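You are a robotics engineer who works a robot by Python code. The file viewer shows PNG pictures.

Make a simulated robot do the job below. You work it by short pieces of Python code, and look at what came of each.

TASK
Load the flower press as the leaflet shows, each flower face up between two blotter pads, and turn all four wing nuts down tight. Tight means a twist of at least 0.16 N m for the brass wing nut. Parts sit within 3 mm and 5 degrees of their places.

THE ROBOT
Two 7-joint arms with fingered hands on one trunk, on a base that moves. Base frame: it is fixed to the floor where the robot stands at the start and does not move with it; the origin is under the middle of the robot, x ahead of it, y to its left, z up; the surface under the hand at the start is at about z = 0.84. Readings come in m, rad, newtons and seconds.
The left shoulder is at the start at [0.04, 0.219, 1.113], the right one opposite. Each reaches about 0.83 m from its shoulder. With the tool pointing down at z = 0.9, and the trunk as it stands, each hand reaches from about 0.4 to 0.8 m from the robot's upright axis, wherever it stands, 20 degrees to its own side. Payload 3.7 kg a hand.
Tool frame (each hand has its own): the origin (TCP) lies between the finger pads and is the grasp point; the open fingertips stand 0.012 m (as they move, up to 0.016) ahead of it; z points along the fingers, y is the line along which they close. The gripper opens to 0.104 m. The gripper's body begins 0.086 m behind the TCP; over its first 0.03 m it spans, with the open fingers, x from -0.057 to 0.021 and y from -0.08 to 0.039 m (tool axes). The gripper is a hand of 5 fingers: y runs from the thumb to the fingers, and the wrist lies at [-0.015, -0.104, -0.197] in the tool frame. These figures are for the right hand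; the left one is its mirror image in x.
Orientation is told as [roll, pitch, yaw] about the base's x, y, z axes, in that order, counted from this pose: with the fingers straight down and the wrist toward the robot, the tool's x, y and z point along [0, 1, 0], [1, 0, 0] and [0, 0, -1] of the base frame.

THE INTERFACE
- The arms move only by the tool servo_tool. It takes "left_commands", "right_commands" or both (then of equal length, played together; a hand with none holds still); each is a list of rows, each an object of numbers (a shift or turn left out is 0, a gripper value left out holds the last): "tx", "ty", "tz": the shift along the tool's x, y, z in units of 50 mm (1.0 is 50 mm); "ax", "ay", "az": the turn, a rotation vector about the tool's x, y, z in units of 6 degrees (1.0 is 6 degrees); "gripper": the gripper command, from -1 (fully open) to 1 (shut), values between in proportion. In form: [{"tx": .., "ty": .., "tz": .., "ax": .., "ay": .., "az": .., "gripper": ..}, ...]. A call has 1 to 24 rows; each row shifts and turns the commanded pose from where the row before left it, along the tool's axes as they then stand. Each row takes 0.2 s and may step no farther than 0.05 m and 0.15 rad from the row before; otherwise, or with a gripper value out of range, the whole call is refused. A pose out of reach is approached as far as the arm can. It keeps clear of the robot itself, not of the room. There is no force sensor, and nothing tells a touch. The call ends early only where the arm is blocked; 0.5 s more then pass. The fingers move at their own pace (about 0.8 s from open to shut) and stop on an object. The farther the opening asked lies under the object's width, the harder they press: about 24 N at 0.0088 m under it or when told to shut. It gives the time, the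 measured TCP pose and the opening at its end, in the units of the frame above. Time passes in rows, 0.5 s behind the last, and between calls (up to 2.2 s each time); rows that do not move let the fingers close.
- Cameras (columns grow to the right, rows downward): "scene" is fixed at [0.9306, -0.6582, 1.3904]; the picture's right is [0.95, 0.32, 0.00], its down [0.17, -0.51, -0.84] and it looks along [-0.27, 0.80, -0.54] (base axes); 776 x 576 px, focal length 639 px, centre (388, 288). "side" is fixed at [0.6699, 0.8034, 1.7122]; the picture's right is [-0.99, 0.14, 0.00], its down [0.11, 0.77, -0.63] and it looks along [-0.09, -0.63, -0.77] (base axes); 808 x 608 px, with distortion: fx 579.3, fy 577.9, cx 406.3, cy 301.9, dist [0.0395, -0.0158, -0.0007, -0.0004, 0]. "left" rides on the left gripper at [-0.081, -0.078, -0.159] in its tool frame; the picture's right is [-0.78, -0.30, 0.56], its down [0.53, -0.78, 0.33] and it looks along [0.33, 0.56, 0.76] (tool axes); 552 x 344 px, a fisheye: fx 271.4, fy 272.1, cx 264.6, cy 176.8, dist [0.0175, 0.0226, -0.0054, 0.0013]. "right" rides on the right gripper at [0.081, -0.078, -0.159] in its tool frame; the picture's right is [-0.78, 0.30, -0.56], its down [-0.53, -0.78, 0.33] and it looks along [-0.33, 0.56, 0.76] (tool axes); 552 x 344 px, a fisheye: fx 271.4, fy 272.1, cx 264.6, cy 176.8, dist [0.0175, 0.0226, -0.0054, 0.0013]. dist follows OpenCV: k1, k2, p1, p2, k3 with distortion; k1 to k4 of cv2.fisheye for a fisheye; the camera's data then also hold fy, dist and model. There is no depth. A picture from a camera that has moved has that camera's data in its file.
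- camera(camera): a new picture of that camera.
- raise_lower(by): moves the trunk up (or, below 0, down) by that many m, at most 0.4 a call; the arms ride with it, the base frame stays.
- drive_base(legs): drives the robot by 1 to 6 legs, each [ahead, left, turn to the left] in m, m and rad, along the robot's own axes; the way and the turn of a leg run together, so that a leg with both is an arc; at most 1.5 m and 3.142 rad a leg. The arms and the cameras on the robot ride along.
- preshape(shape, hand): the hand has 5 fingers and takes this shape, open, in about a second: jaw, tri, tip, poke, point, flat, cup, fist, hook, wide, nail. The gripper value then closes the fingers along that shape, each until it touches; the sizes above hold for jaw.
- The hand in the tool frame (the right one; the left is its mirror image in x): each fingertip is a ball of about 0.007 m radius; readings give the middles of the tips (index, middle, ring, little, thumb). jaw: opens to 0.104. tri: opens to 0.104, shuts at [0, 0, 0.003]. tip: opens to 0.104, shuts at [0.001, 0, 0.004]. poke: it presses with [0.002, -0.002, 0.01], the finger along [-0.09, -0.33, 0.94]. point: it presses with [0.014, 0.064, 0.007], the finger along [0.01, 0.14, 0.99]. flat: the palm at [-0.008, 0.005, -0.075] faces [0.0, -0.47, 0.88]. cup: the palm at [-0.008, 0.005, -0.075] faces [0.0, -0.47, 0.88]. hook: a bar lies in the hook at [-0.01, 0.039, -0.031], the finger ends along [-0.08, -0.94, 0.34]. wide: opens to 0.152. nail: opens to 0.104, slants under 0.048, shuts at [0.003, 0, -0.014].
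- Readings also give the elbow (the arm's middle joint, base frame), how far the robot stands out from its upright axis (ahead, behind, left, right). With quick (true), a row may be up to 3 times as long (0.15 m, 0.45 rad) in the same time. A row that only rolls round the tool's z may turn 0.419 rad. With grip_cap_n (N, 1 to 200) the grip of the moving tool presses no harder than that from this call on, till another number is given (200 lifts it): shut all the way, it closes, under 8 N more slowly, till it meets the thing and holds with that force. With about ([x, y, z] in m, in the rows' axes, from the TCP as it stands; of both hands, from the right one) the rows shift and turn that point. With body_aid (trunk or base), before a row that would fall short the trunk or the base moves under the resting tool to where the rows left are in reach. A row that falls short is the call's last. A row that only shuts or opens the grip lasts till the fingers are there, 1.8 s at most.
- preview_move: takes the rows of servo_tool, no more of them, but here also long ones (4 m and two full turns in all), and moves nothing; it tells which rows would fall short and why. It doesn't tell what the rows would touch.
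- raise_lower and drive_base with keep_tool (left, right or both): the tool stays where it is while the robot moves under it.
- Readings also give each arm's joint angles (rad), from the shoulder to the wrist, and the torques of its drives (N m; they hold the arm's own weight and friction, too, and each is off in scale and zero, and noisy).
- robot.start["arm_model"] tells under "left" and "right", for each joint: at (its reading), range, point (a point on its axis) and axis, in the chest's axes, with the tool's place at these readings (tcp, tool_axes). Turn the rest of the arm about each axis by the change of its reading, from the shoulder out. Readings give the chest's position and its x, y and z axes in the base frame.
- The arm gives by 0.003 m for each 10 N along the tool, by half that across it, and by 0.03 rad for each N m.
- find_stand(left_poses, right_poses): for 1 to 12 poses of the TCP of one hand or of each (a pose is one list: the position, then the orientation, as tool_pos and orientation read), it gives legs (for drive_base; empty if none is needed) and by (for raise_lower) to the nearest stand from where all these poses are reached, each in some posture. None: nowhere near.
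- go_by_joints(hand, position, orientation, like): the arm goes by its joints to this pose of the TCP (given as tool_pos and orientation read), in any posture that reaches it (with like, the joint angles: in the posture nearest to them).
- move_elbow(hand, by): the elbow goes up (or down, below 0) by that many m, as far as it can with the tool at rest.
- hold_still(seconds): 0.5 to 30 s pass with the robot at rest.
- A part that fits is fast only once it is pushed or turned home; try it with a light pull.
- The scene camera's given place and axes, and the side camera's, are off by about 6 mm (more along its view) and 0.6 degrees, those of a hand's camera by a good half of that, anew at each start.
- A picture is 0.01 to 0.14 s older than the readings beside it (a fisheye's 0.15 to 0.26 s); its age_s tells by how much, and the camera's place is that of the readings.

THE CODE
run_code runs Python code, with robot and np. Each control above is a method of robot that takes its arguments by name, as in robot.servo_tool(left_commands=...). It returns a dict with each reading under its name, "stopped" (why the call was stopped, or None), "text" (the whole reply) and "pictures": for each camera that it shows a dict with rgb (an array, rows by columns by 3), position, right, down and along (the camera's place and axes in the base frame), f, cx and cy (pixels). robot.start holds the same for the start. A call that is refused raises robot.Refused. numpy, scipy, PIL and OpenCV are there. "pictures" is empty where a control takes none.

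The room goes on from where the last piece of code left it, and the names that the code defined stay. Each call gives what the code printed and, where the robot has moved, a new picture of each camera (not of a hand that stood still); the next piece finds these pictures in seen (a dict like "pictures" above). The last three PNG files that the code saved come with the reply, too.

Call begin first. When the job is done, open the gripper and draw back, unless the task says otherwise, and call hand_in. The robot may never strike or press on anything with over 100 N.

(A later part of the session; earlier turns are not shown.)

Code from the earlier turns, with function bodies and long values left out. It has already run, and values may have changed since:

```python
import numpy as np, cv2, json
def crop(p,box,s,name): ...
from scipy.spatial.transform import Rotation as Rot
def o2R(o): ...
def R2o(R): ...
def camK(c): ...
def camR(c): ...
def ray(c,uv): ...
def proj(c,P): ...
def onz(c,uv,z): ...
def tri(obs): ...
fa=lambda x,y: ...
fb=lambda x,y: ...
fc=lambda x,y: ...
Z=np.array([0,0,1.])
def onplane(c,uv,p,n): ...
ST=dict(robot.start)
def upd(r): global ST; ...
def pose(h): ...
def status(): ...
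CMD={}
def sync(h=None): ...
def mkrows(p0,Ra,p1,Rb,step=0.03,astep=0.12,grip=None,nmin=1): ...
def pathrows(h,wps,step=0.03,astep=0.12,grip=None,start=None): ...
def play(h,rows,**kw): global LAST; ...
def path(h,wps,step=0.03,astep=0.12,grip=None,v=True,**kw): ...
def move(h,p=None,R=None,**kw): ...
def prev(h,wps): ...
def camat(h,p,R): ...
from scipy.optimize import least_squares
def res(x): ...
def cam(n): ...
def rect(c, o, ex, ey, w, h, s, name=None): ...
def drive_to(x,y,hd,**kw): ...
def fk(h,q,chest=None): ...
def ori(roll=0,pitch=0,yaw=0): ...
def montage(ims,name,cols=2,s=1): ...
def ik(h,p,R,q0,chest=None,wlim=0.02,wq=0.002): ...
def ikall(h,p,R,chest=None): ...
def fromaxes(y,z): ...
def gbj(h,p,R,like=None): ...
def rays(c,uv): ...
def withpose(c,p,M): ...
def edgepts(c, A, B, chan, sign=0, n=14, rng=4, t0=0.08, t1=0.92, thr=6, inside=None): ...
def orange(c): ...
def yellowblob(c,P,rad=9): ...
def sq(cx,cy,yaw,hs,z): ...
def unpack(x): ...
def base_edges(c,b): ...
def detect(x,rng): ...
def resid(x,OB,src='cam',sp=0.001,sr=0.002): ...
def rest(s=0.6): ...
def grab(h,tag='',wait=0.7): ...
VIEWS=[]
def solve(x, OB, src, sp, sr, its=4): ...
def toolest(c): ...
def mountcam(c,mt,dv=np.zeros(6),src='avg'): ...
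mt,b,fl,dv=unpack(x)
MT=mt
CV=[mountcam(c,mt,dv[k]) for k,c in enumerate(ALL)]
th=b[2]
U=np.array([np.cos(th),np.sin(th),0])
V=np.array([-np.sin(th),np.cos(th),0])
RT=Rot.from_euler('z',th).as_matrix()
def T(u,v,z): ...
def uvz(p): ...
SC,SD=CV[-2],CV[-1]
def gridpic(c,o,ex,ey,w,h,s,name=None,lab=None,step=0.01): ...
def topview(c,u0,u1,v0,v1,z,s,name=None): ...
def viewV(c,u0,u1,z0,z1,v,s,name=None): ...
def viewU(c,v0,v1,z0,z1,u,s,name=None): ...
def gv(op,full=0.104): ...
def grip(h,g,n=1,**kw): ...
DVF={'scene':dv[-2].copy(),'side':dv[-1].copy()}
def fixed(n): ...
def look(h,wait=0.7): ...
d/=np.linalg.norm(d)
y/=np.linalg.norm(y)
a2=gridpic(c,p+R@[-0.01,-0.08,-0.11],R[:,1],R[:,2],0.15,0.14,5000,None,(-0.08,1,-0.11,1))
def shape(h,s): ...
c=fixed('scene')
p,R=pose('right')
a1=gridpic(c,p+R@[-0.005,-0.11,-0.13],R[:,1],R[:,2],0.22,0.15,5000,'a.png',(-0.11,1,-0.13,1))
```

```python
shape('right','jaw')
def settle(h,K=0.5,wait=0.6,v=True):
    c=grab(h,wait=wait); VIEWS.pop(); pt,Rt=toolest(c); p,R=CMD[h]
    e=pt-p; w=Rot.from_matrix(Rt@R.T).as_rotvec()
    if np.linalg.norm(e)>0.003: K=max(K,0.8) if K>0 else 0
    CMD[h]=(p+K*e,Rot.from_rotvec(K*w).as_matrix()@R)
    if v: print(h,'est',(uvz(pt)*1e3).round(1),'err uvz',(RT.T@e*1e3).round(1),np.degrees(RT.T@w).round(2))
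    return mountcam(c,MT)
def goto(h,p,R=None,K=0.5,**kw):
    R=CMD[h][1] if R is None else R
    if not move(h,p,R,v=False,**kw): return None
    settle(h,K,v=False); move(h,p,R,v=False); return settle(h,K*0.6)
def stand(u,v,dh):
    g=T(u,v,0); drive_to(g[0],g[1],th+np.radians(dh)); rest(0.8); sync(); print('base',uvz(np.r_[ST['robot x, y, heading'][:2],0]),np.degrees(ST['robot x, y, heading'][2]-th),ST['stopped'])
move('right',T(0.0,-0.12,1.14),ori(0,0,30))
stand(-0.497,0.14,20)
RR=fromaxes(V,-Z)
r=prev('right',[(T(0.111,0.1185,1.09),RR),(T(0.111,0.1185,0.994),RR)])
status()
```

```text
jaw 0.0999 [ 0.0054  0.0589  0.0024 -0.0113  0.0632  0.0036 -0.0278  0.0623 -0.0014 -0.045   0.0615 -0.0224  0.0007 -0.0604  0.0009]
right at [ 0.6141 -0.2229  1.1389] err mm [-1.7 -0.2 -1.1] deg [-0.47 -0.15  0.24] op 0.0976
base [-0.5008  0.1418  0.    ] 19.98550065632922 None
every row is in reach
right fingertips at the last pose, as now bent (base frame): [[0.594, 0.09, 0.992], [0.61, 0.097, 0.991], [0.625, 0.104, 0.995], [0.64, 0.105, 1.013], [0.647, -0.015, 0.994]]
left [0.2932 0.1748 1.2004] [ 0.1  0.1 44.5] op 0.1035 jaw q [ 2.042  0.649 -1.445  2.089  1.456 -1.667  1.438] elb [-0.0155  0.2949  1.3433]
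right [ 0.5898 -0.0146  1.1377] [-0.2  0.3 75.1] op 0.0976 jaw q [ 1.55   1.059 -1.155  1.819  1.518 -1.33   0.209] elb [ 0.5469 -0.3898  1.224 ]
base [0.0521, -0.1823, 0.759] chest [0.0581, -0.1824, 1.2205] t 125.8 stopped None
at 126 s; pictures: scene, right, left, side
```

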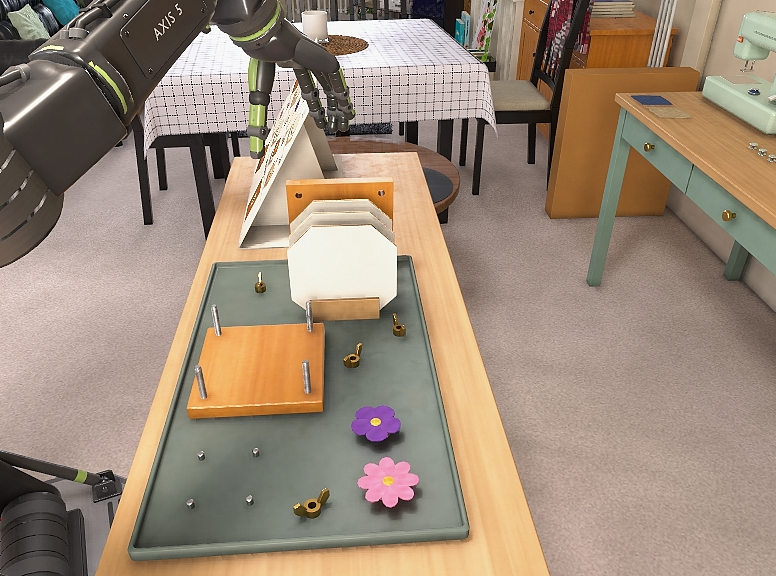

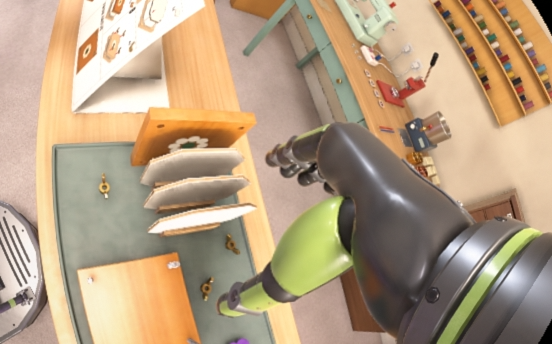

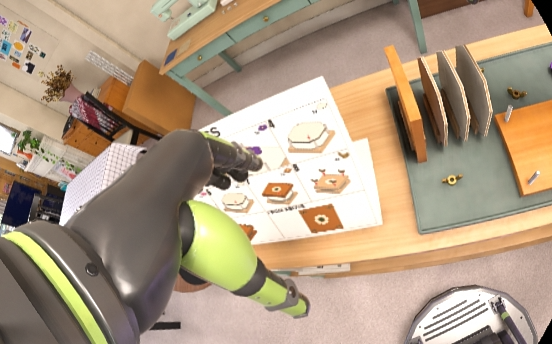

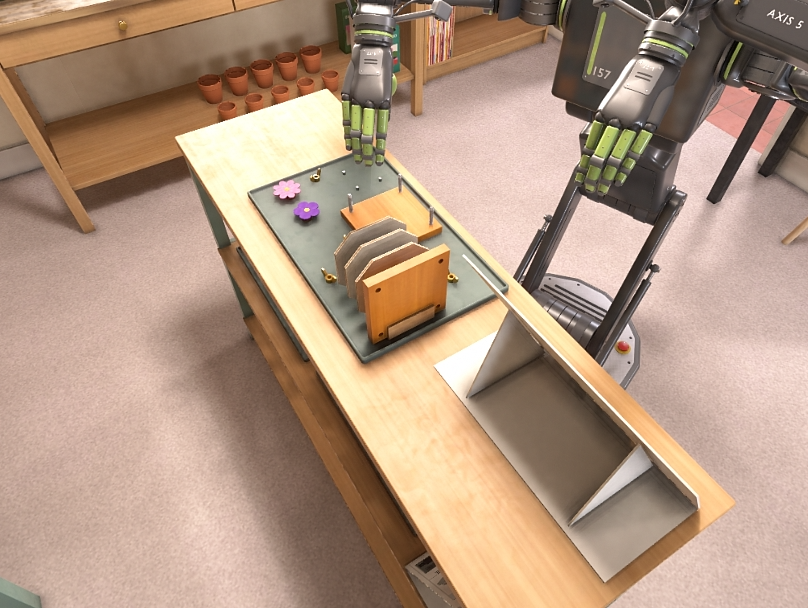

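```python
B0=b.copy()
def basefit(c,rngs=(4,2),sides=range(4)):
    bb=B0.copy(); ch=orange(c)
    for rng in rngs:
        E=[]
        for i,lv in base_edges(c,bb):
            if i not in sides: continue
            Q=sq(*bb[:4],bb[4+lv]); e=edgepts(c,Q[i],Q[(i+1)%4],ch,-1,rng=rng,inside=Q.mean(0),thr=7,t0=0.15,t1=0.85,n=12)
            if len(e)>=4: E.append((i,lv,rays(c,e)@camR(c).T))
        def f(y):
            r=[]
            for i,lv,d in E:
                Q=sq(*y,bb[3],bb[4+lv]); n=np.cross(Q[i]-c['position'],Q[(i+1)%4]-c['position']); r.append(d@n/np.linalg.norm(n)*c['f']/0.4)
            return np.concatenate(r+[(y-B0[:3])/[.02,.02,.1]])
        s=least_squares(f,bb[:3],loss='cauchy',x_scale=0.001); bb[:3]=s.x
    print('base offset mm',(uvz(np.r_[bb[:2],0])[:2]*1e3).round(1),'deg',np.degrees(bb[2]-th).round(2),'edges',[(e[0],len(e[2])) for e in E],'med',np.median(np.abs(s.fun)).round(2))
    return bb
basefit(look('right'))
move('left',T(-0.10,0.21,1.10),ori(0,-15,0))
move('right',T(0.111,0.1185,1.06),RR,grip=gv(0.014))
cr=goto('right',T(0.111,0.1185,1.02),RR); print(ST['right_opening'],ST['right_fingertips'])
cl=look('left'); basefit(cl)
viewU(cl,0.05,0.27,0.93,1.10,0.111,5000,'a.png');
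```

```text
base offset mm [-0.6 -0.2] deg -0.26 edges [(0, 12), (1, 8), (3, 12)] med 0.48
left at [0.3901 0.0364 1.1015] err mm [-2.4 -3.7  1.5] deg [ 0.02 -0.19 -0.03] op 0.1035
right at [0.6232 0.0394 1.0608] err mm [ 0.7 -0.9  0.8] deg [ 0.11  0.05 -0.17] op 0.0151
right est [ 112.   117.5 1021.7] err uvz [ 1.  -1.   1.7] [-0.27  0.1   0.43]
0.0147 [[0.0069, 0.0141, 0.0044], [-0.0112, 0.0141, 0.0046], [-0.0287, 0.0153, 0.0005], [-0.0428, 0.0171, -0.0122], [0.0003, -0.0146, 0.0034]]
base offset mm [ 1.2 -0.1] deg 0.13 edges [(0, 12), (1, 12), (2, 11), (3, 12)] med 0.38
at 138 s; pictures: scene, right, left, side, a.png
```

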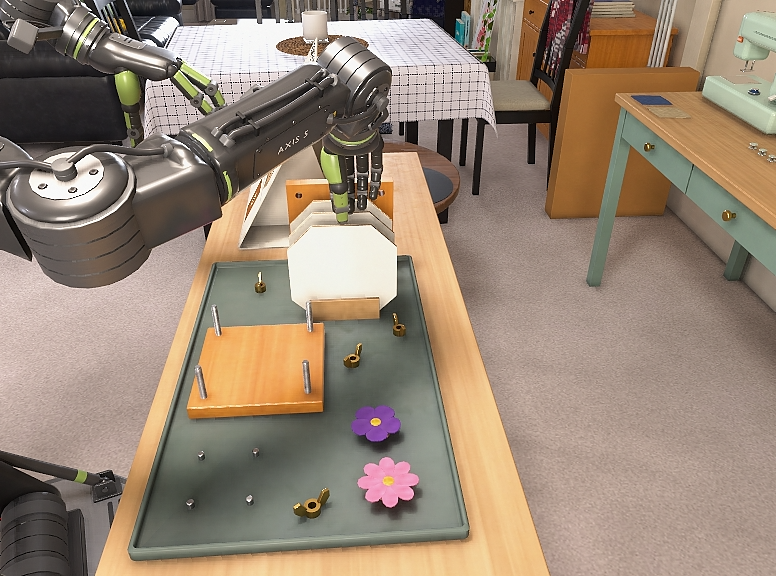

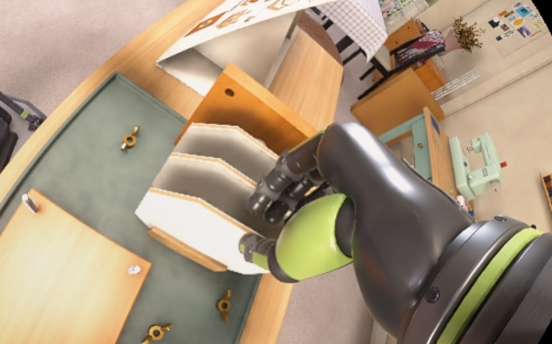

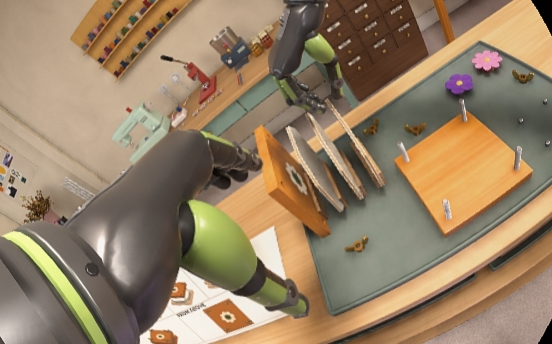

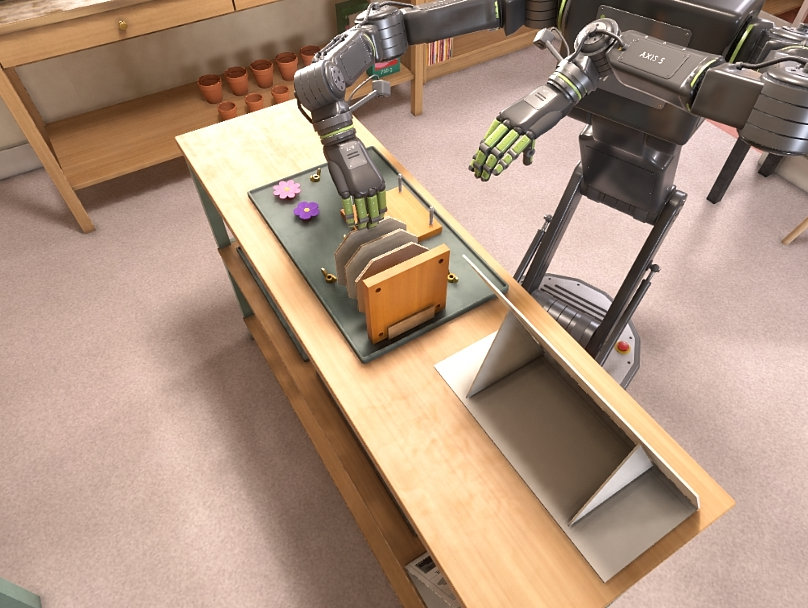

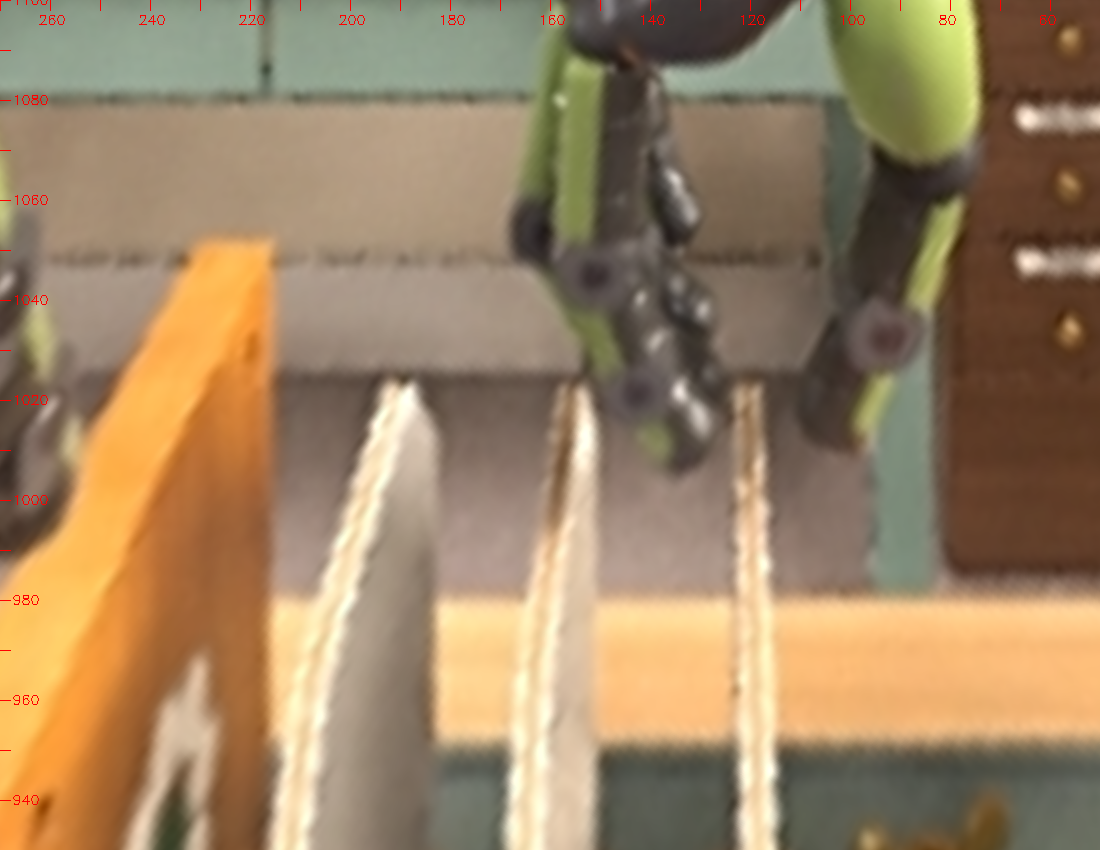

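```python
move('right',T(0.111,0.119,0.993),RR,step=0.006)
move('right',T(0.111,0.120,0.993),RR)
grip('right',1,grip_cap_n=200); cr=settle('right',0); print(ST['right_opening'],ST['right_fingertips'])
cl=look('left'); viewU(cl,0.05,0.27,0.93,1.10,0.111,5000,'a.png');
```

```text
right at [0.622  0.0399 0.9931] err mm [-0.3 -0.9  0.1] deg [-0.15 -0.38  0.  ] op 0.0147
right at [0.6211 0.0416 0.9931] err mm [-0.8 -0.1  0.1] deg [-0.15 -0.38  0.  ] op 0.0147
opening 0.0 [ 0.0088  0.0065  0.0027 -0.0117  0.0055  0.0042 -0.0264  0.0064  0.     -0.0424  0.0024 -0.0118  0.001  -0.0073  0.0032]
right est [110.5 119.7 993.7] err uvz [-0.5 -0.3  0.7] [-0.24 -0.39  0.09]
0.0 [[0.0088, 0.0065, 0.0027], [-0.0117, 0.0055, 0.0042], [-0.0264, 0.0064, 0.0], [-0.0424, 0.0024, -0.0118], [0.001, -0.0073, 0.0032]]
at 143 s; pictures: scene, right, side, a.png
```

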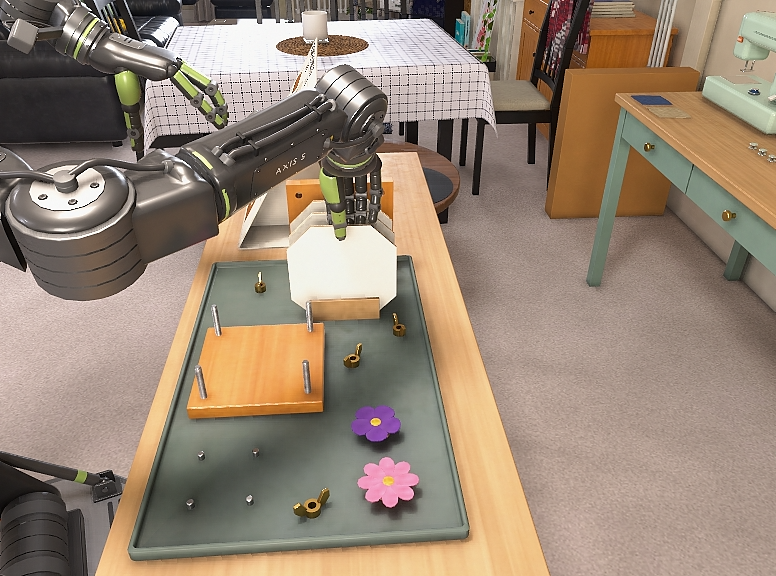

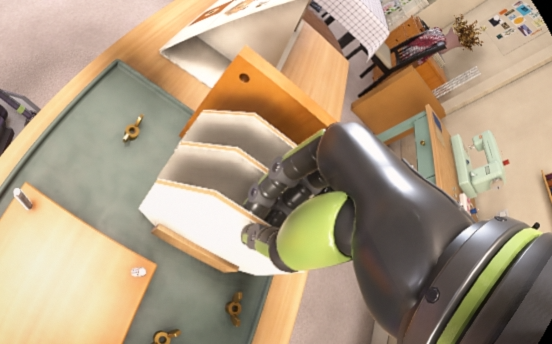

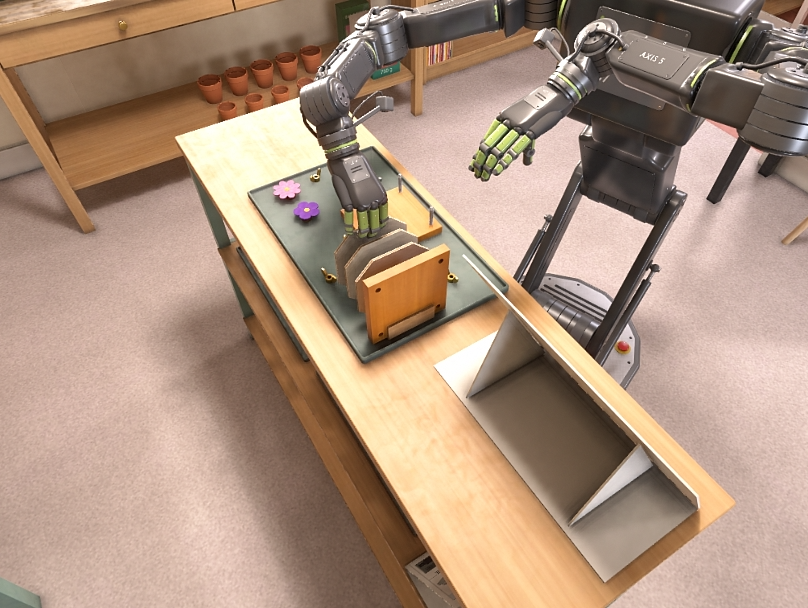

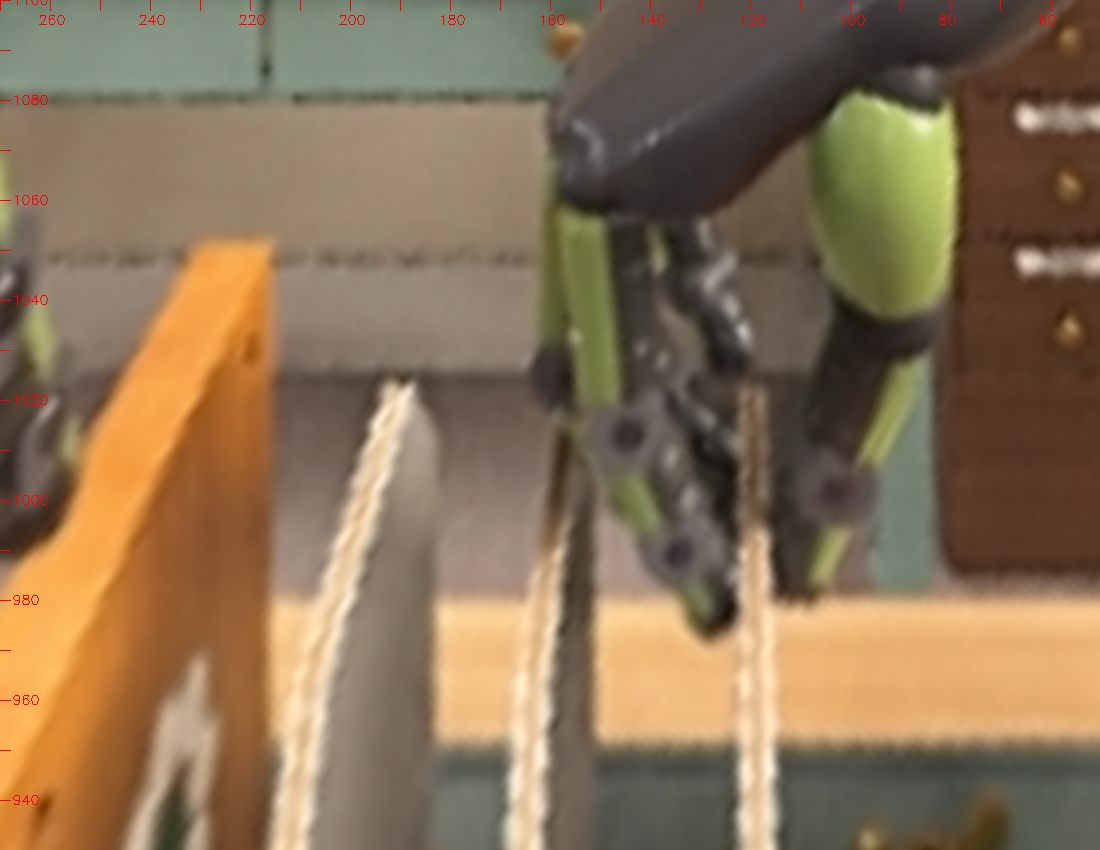

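```python
move('right',T(0.111,0.120,1.035),RR,step=0.008)
cl=look('left'); a1=viewU(cl,0.05,0.27,0.86,1.10,0.111,3000)
move('right',T(0.111,0.120,1.10),RR,step=0.015); print(ST['right_fingertips'])
cl=look('left'); a2=viewU(cl,0.05,0.27,0.90,1.14,0.111,3000); montage([a1,a2],'a.png')
```

```text
right at [0.6197 0.04   1.0368] err mm [-2.2 -1.7  1.8] deg [-0.07 -0.41  0.12] op 0.0
right at [0.6196 0.0404 1.1008] err mm [-2.3 -1.3  0.8] deg [-0.18 -0.45  0.12] op 0.0
[[0.006, 0.0058, 0.0039], [-0.0107, 0.0049, 0.0037], [-0.0284, 0.0039, -0.0008], [-0.0424, 0.0024, -0.0118], [0.001, -0.0073, 0.0032]]
at 147 s; pictures: scene, right, side, a.png
```

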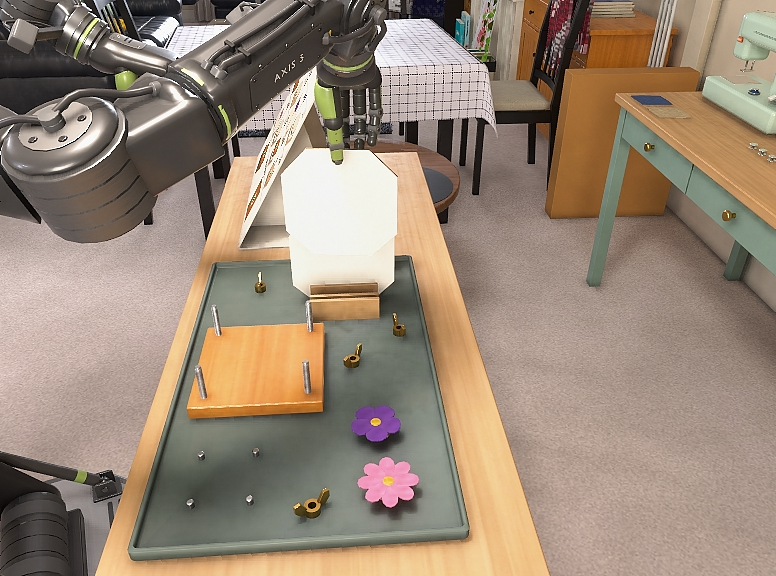

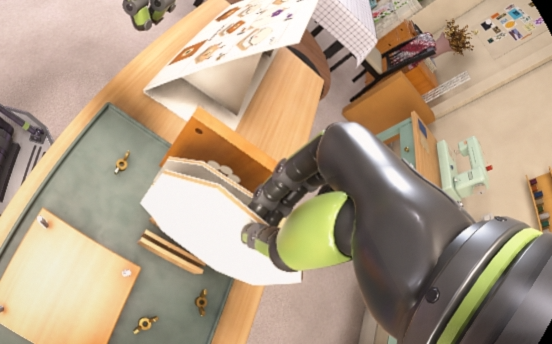

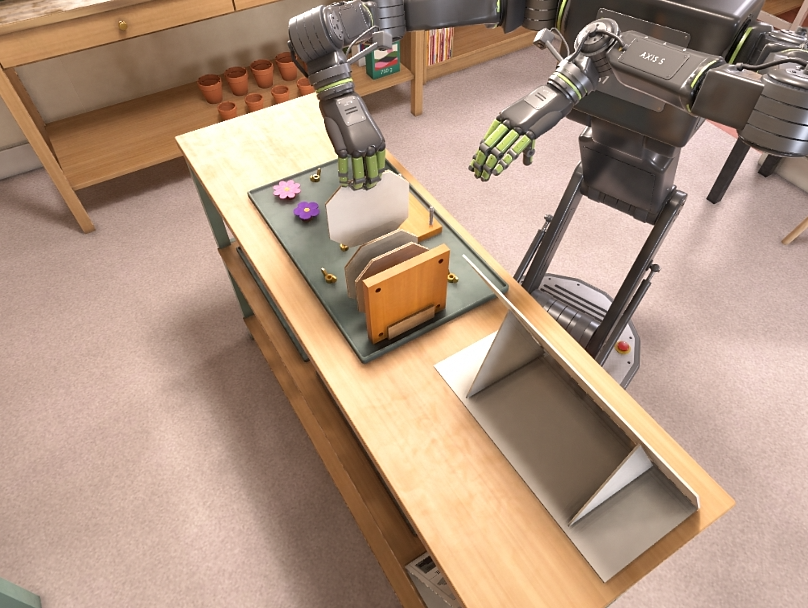

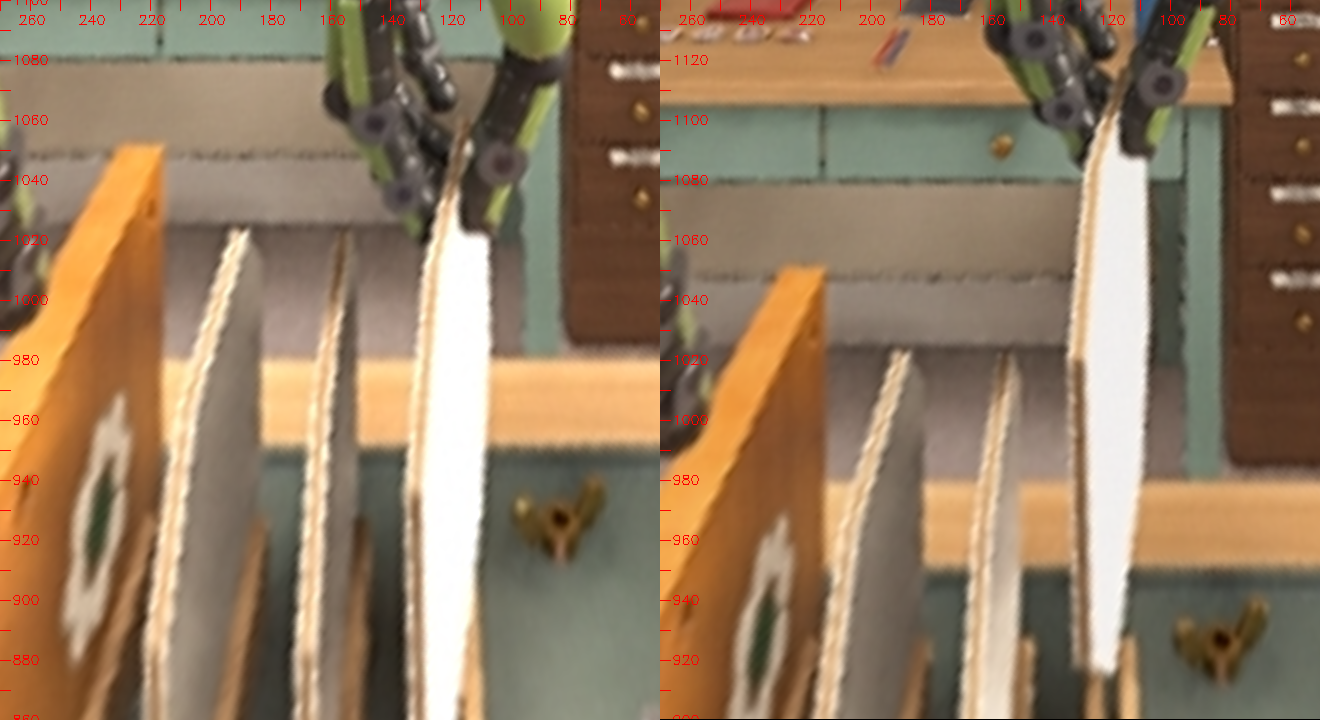

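```python
path('right',[(T(0.10,0.06,1.12),RR),(T(0.08,0.02,1.17),RR)])
stand(-0.64,0.12,0); status(); print(uvz(pose('right')[0]),uvz(pose('left')[0]))
def RL(a): # lay orientation, tool z pitched down by a degrees
    a=np.radians(a); return fromaxes(-Z*np.cos(a)-U*np.sin(a),U*np.cos(a)-Z*np.sin(a))
r=prev('right',[(T(-0.07,-0.10,1.12),RL(30)),(T(-0.07,0,1.0),RL(14)),(T(-0.07,0,0.905),RL(14)),(T(-0.085,0,0.885),RL(45))])
```

```text
right at [ 0.6319 -0.0639  1.1718] err mm [-1.4 -1.5  1.8] deg [ 0.   -0.44  0.  ] op 0.0
base [-0.6348  0.12    0.    ] 0.6195271809073927 None
left [ 0.3271 -0.1641  1.1006] [  0.  -15.1   3.8] op 0.1035 jaw q [ 1.876  0.236 -1.621  2.199  0.911 -1.487  1.702] elb [0.1386 0.1282 1.3049]
right [ 0.5199 -0.3373  1.1702] [-0.1  0.1 93.9] op 0.0 jaw q [ 1.576  0.99  -1.028  1.36   1.927 -1.648 -0.735] elb [ 0.3385 -0.6021  1.2261]
base [-0.0621, -0.2557, 0.421] chest [-0.0593, -0.2592, 1.2121] t 152.5 stopped None
[-0.1336 -0.1869  1.1702] [-0.2414  0.0488  1.1006]
right hand would fall short: row 4, 5, 6 (row 4: the arm would meet the other arm; short by 0.045 m and 0.087 rad; the last pose is in reach with the trunk moved by -0.1 m; with body_aid the robot looks for a place from which the rows are in reach)
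right fingertips at the last pose, as now bent (base frame): [[0.493, -0.154, 0.879], [0.485, -0.134, 0.88], [0.478, -0.123, 0.883], [0.464, -0.111, 0.891], [0.499, -0.143, 0.889]]
at 153 s; pictures: scene, right, left, side
```

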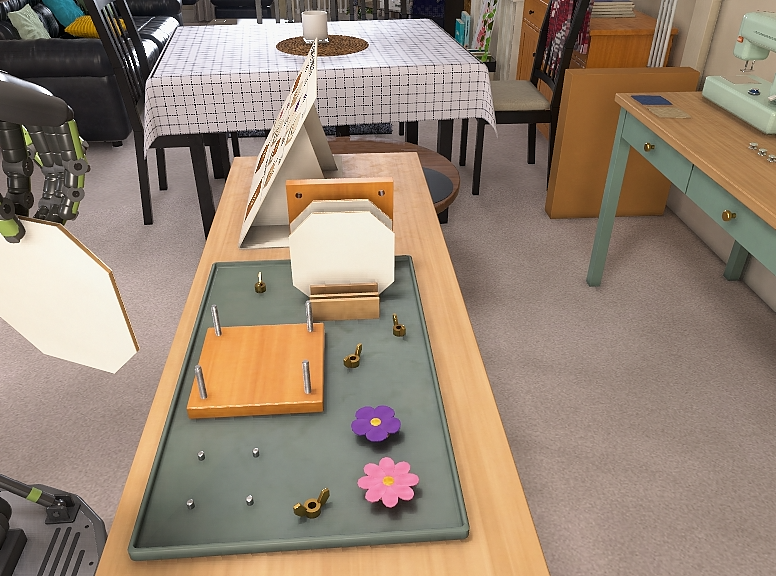

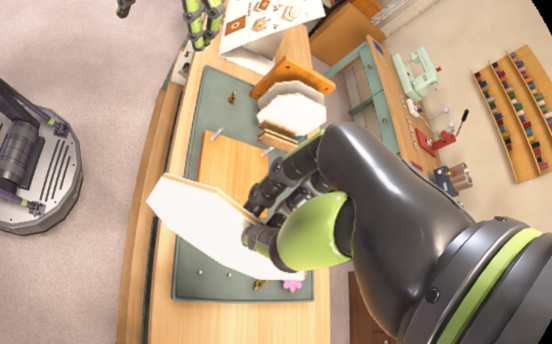

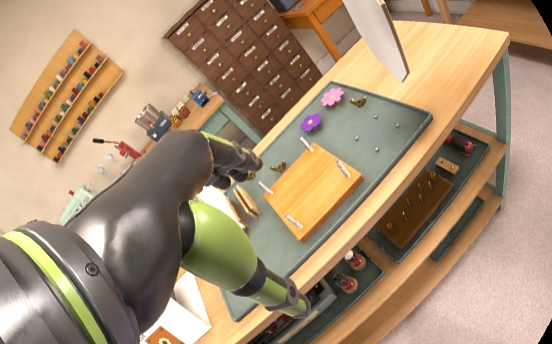

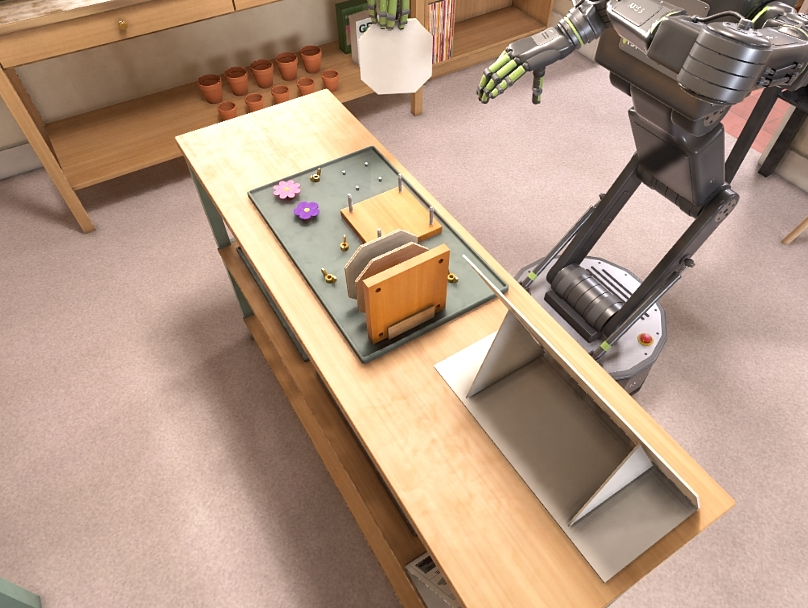

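```python
move('left',T(-0.02,0.15,1.11),ori(0,0,-30))
r=prev('right',[(T(-0.07,-0.10,1.12),RL(30)),(T(-0.07,0,1.0),RL(14)),(T(-0.07,0,0.905),RL(14)),(T(-0.085,0,0.885),RL(45))])
move('right',T(-0.07,-0.10,1.10),RL(30),astep=0.08)
move('right',T(-0.07,0,0.98),RL(14),step=0.02,astep=0.06); status()
```

```text
left at [0.4901 0.0163 1.1098] err mm [ 0.3 -0.6 -0.2] deg [0.   0.   0.37] op 0.1035
every row is in reach
right fingertips at the last pose, as now bent (base frame): [[0.491, -0.152, 0.879], [0.485, -0.137, 0.879], [0.478, -0.122, 0.883], [0.464, -0.111, 0.891], [0.498, -0.142, 0.889]]
right at [ 0.5438 -0.2322  1.1003] err mm [0.2 0.1 0.3] deg [ 0.04 -0.22  0.15] op 0.0
right at [ 0.5047 -0.1414  0.9802] err mm [ 1.  -0.8  0.2] deg [ 0.18 -0.08  0.18] op 0.0
left [0.4896 0.0176 1.1107] [-0.1 -0.1 -6.1] op 0.1035 jaw q [ 1.782  0.363 -1.599  1.274  1.482 -1.077  0.445] elb [0.1192 0.166  1.2753]
right [ 0.5047 -0.1414  0.9802] [  -0.6   76.1 -156.9] op 0.0 jaw q [ 1.295  0.613 -1.51   1.925  0.654 -1.395 -1.761] elb [ 0.3701 -0.4886  1.1433]
base [-0.0621, -0.2557, 0.421] chest [-0.0586, -0.257, 1.2124] t 164.5 stopped None
at 165 s; pictures: scene, right, left, side
```

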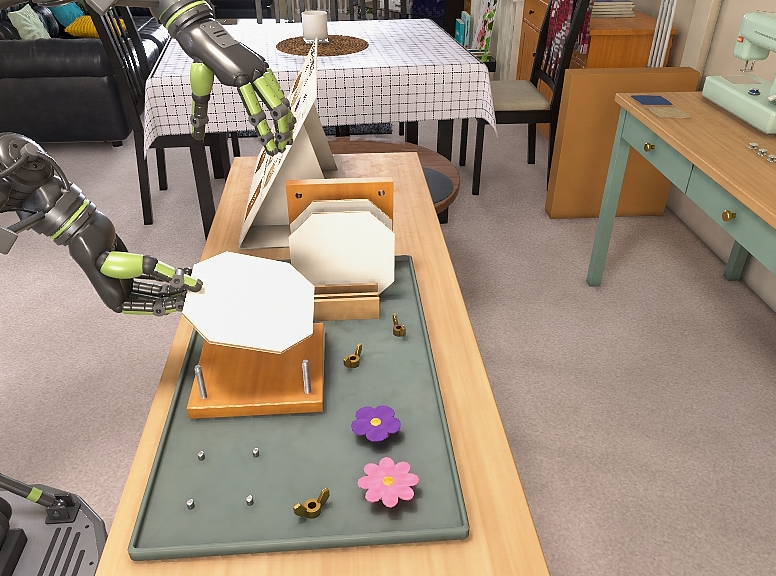

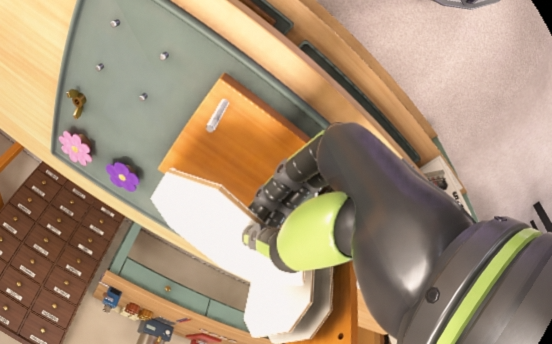

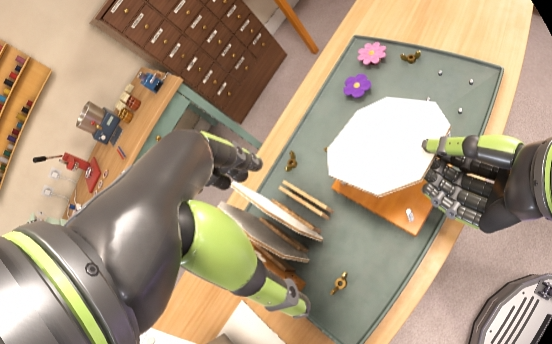

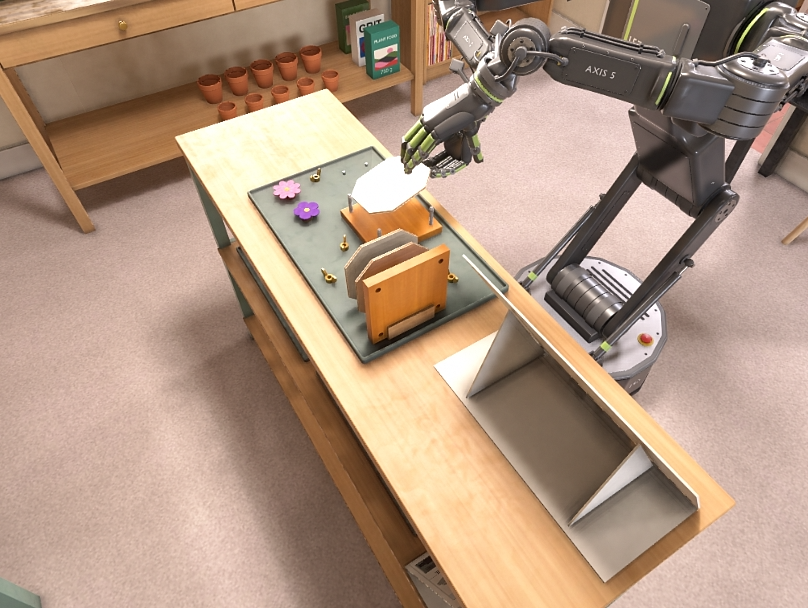

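```python
OCT=np.array([[.075,-.04],[.075,.04],[.04,.075],[-.04,.075],[-.075,.04],[-.075,-.04],[-.04,-.075],[.04,-.075]])
def polypts(poly,p,R,dz): return p+np.c_[poly,np.full(len(poly),dz)]@R.T
def blue(c): return c['rgb'][...,2].astype(float)
def fitpad(cams,p,R,rngs=(10,5,2.5,2),flat=False,v=True,thr=8,zsig=0.02):
    p0,R0_=p.copy(),R.copy(); y=np.zeros(6)
    def PR(y): return p0+RT@y[:3],Rot.from_rotvec(RT@y[3:]).as_matrix()@R0_
    for rng in rngs:
        p,R=PR(y); Q=polypts(OCT,p,R,0.003); E=[]
        for k,c in enumerate(cams):
            ch=blue(c)
            for i in range(8):
                e=edgepts(c,Q[i],Q[(i+1)%8],ch,-1,rng=rng,inside=Q.mean(0),thr=thr,t0=0.15,t1=0.85,n=8)
                if len(e)>=3: E.append((k,i,rays(c,e)@camR(c).T,e))
        def f(y):
            p,R=PR(y); Q=polypts(OCT,p,R,0.003); r=[]
            for k,i,d,_ in E:
                c=cams[k]; n=np.cross(Q[i]-c['position'],Q[(i+1)%8]-c['position']); r.append(d@n/np.linalg.norm(n)*c['f']/(0.6*max(1,rng/3)))
            return np.concatenate(r+[y/([.02,.02,zsig,1e-4,1e-4,.3] if flat else [.02,.02,zsig,.3,.3,.3])])
        s=least_squares(f,y,loss='cauchy',x_scale=[.001]*3+[.01]*3); y=s.x
    p,R=PR(y)
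    if v: print('pad centre',(uvz(p)*1e3).round(1),'rpy',np.degrees(Rot.from_matrix(RT.T@R).as_euler('xyz')).round(2),'med',np.median(np.abs(s.fun)).round(2),len(s.fun))
    return p,R
def overlay(c,polys,pad=25,size=560,pts=None):
    uv=[proj(c,np.concatenate([np.linspace(Q[i],Q[(i+1)%len(Q)],9) for i in range(len(Q))])) for Q in polys]; a=np.concatenate(uv); H,W=c['rgb'].shape[:2]
    m=(a.min(0)+a.max(0))/2; hw=int((a.max(0)-a.min(0)).max()/2+pad); x0,y0=int(m[0])-hw,int(m[1])-hw; s=size/(2*hw)
    A=np.array([[s,0,-x0*s],[0,s,-y0*s]]); im=cv2.warpAffine(np.ascontiguousarray(c['rgb']),A,(size,size),flags=cv2.INTER_CUBIC)
    for u,col in zip(uv,[(255,0,0),(0,0,255),(0,160,0),(255,0,255)]*5):
        for q in (u-[x0,y0])*s: cv2.circle(im,(int(round(q[0]*8)),int(round(q[1]*8))),10,col,-1,cv2.LINE_AA,3)
    return im
def allcams(wait=0.7): return [look('left',wait),fixed('scene'),fixed('side'),look('right',0)]
def held(h):  # best estimate of the tool's pose
    return CMD[h]
cs=allcams(); settle('right',0.5,wait=0.5); pt,Rt=CMD['right']
Rp=np.array([Rt[:,2],-Rt[:,0],-Rt[:,1]]).T; pp=pt+Rt[:,2]*0.070
best=None
pp,Rp=fitpad(cs,pp,Rp@Rot.from_euler('x',np.radians(8)).as_matrix())
montage([overlay(c,[polypts(OCT,pp,Rp,0.003)]) for c in cs],'a.png')
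print(Rt.T@(pp-pt))
```

```text
right est [-68.3  -1.1 980.6] err uvz [ 1.7 -1.1  0.6] [ 0.12 -0.15  0.08]
pad centre [ -0.7   3.  961.9] rpy [11.61 15.62  1.72] med 0.53 238
[-0.0035  0.0014  0.0708]
at 166 s; pictures: scene, side, a.png
```

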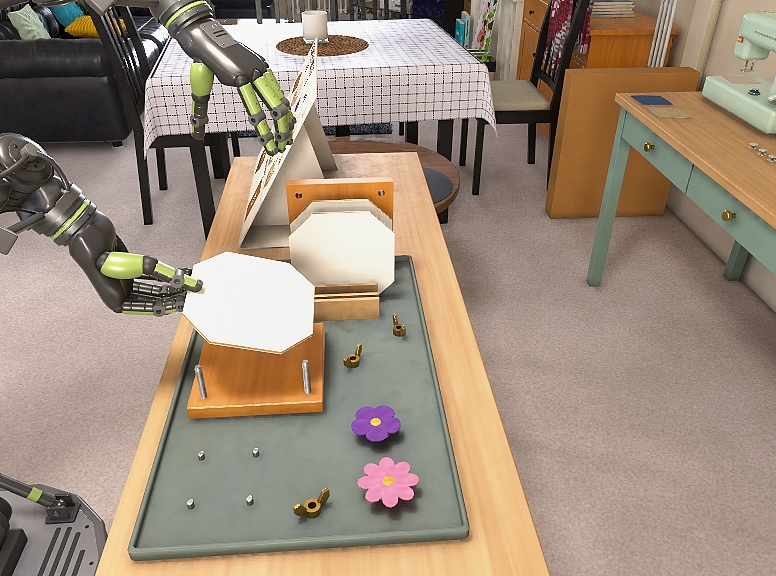

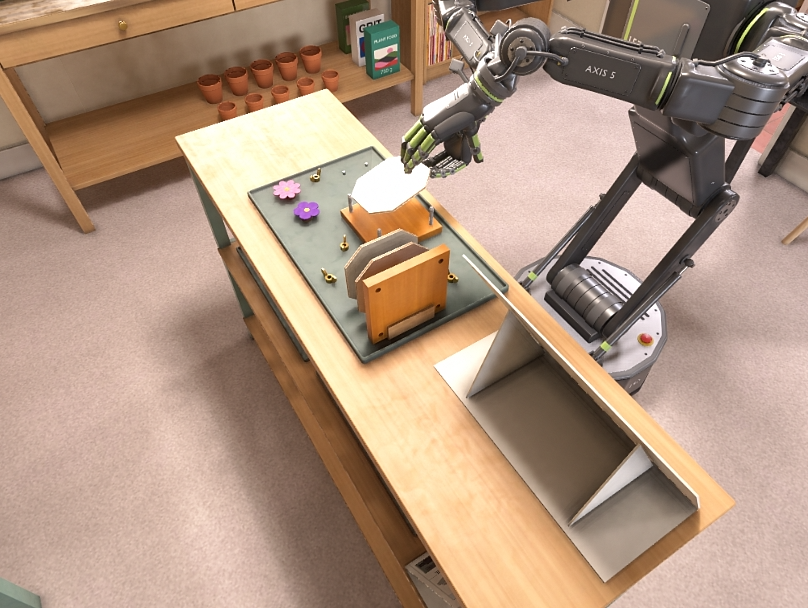

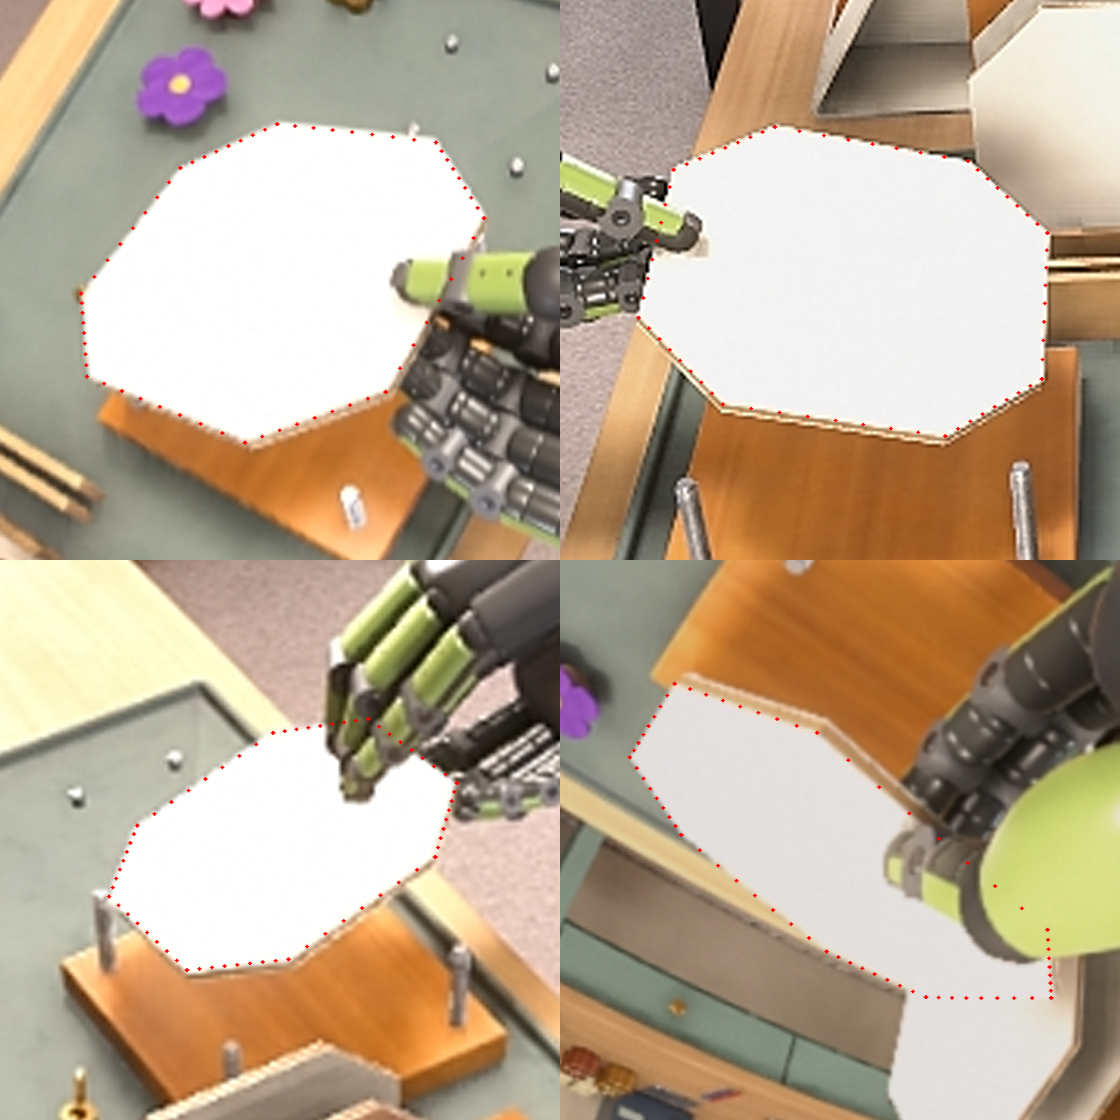

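```python
def padpose(alpha,ufar,zfar,v=0.,roll=0.,yaw=0.):
    # pose of the pad whose far lower edge lies at (ufar,zfar), tilted nose down by alpha
    R=RT@Rot.from_euler('xyz',np.radians([roll,alpha,yaw])).as_matrix()
    return T(ufar,v,zfar)-R@[0.075,0,-0.003],R
def inhand(pp,Rp,h='right'):
    pt,Rt=CMD[h]; return Rt.T@(pp-pt),Rt.T@Rp
def toolfor(G,pp,Rp):
    Rt=Rp@G[1].T; return pp-Rt@G[0],Rt
def objfrom(G,h='right'):
    pt,Rt=CMD[h]; return pt+Rt@G[0],Rt@G[1]
def padcheck(G,name='a.png',cams=(0,1,2,3)):
    cs=allcams(); pp,Rp=fitpad([cs[i] for i in cams],*objfrom(G),rngs=(5,2.5,2))
    print('far lower edge',(uvz(pp+Rp@[.075,0,-.003])*1e3).round(1),'tool',(uvz(CMD['right'][0])*1e3).round(1),(uvz(cs[3]['te'][0])*1e3).round(1))
    montage([overlay(c,[polypts(OCT,pp,Rp,0.003)]) for c in cs],name); return inhand(pp,Rp),cs
G=inhand(pp,Rp)
move('left',T(-0.01,0.16,1.08),ori(0,0,-30))
goto('right',*toolfor(G,*padpose(14,0.0725,0.920)),step=0.01,astep=0.05)
G,cs=padcheck(G); print(G[0],ST['right_fingertips'])
viewV(cs[1],-0.16,0.0,0.83,0.90,-0.10,5000,'b.png');
print(uvz(tri([(CV[0],(352,283)),(SD,(507,290))])[0]))
montage([topview(c,-0.15,-0.06,-0.1,0.1,0.858,4000) for c in (CV[0],CV[3],CV[9],CV[12])],'c.png')
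```

```text
left at [0.493  0.0321 1.0799] err mm [-1.9  2.  -0.1] deg [-0.12 -0.04  0.37] op 0.1035
right est [-67.4  -1.  958.1] err uvz [1.  0.6 0.3] [0.1  0.03 0.04]
pad centre [  0.3   1.1 940.4] rpy [-0.3  14.15  0.04] med 0.61 246
far lower edge [ 72.3   1.1 919.2] tool [-68.1  -1.4 957.9] [-67.4  -1.  958.2]
[-0.0045  0.002   0.0705] [[0.0051, 0.0071, 0.0031], [-0.011, 0.005, 0.0033], [-0.0268, 0.002, -0.0016], [-0.0424, 0.0024, -0.0118], [-0.0002, -0.0084, 0.0034]]
[-0.0681  0.2644  0.8537]
at 171 s; pictures: scene, right, left, side, a.png, b.png, c.png
```

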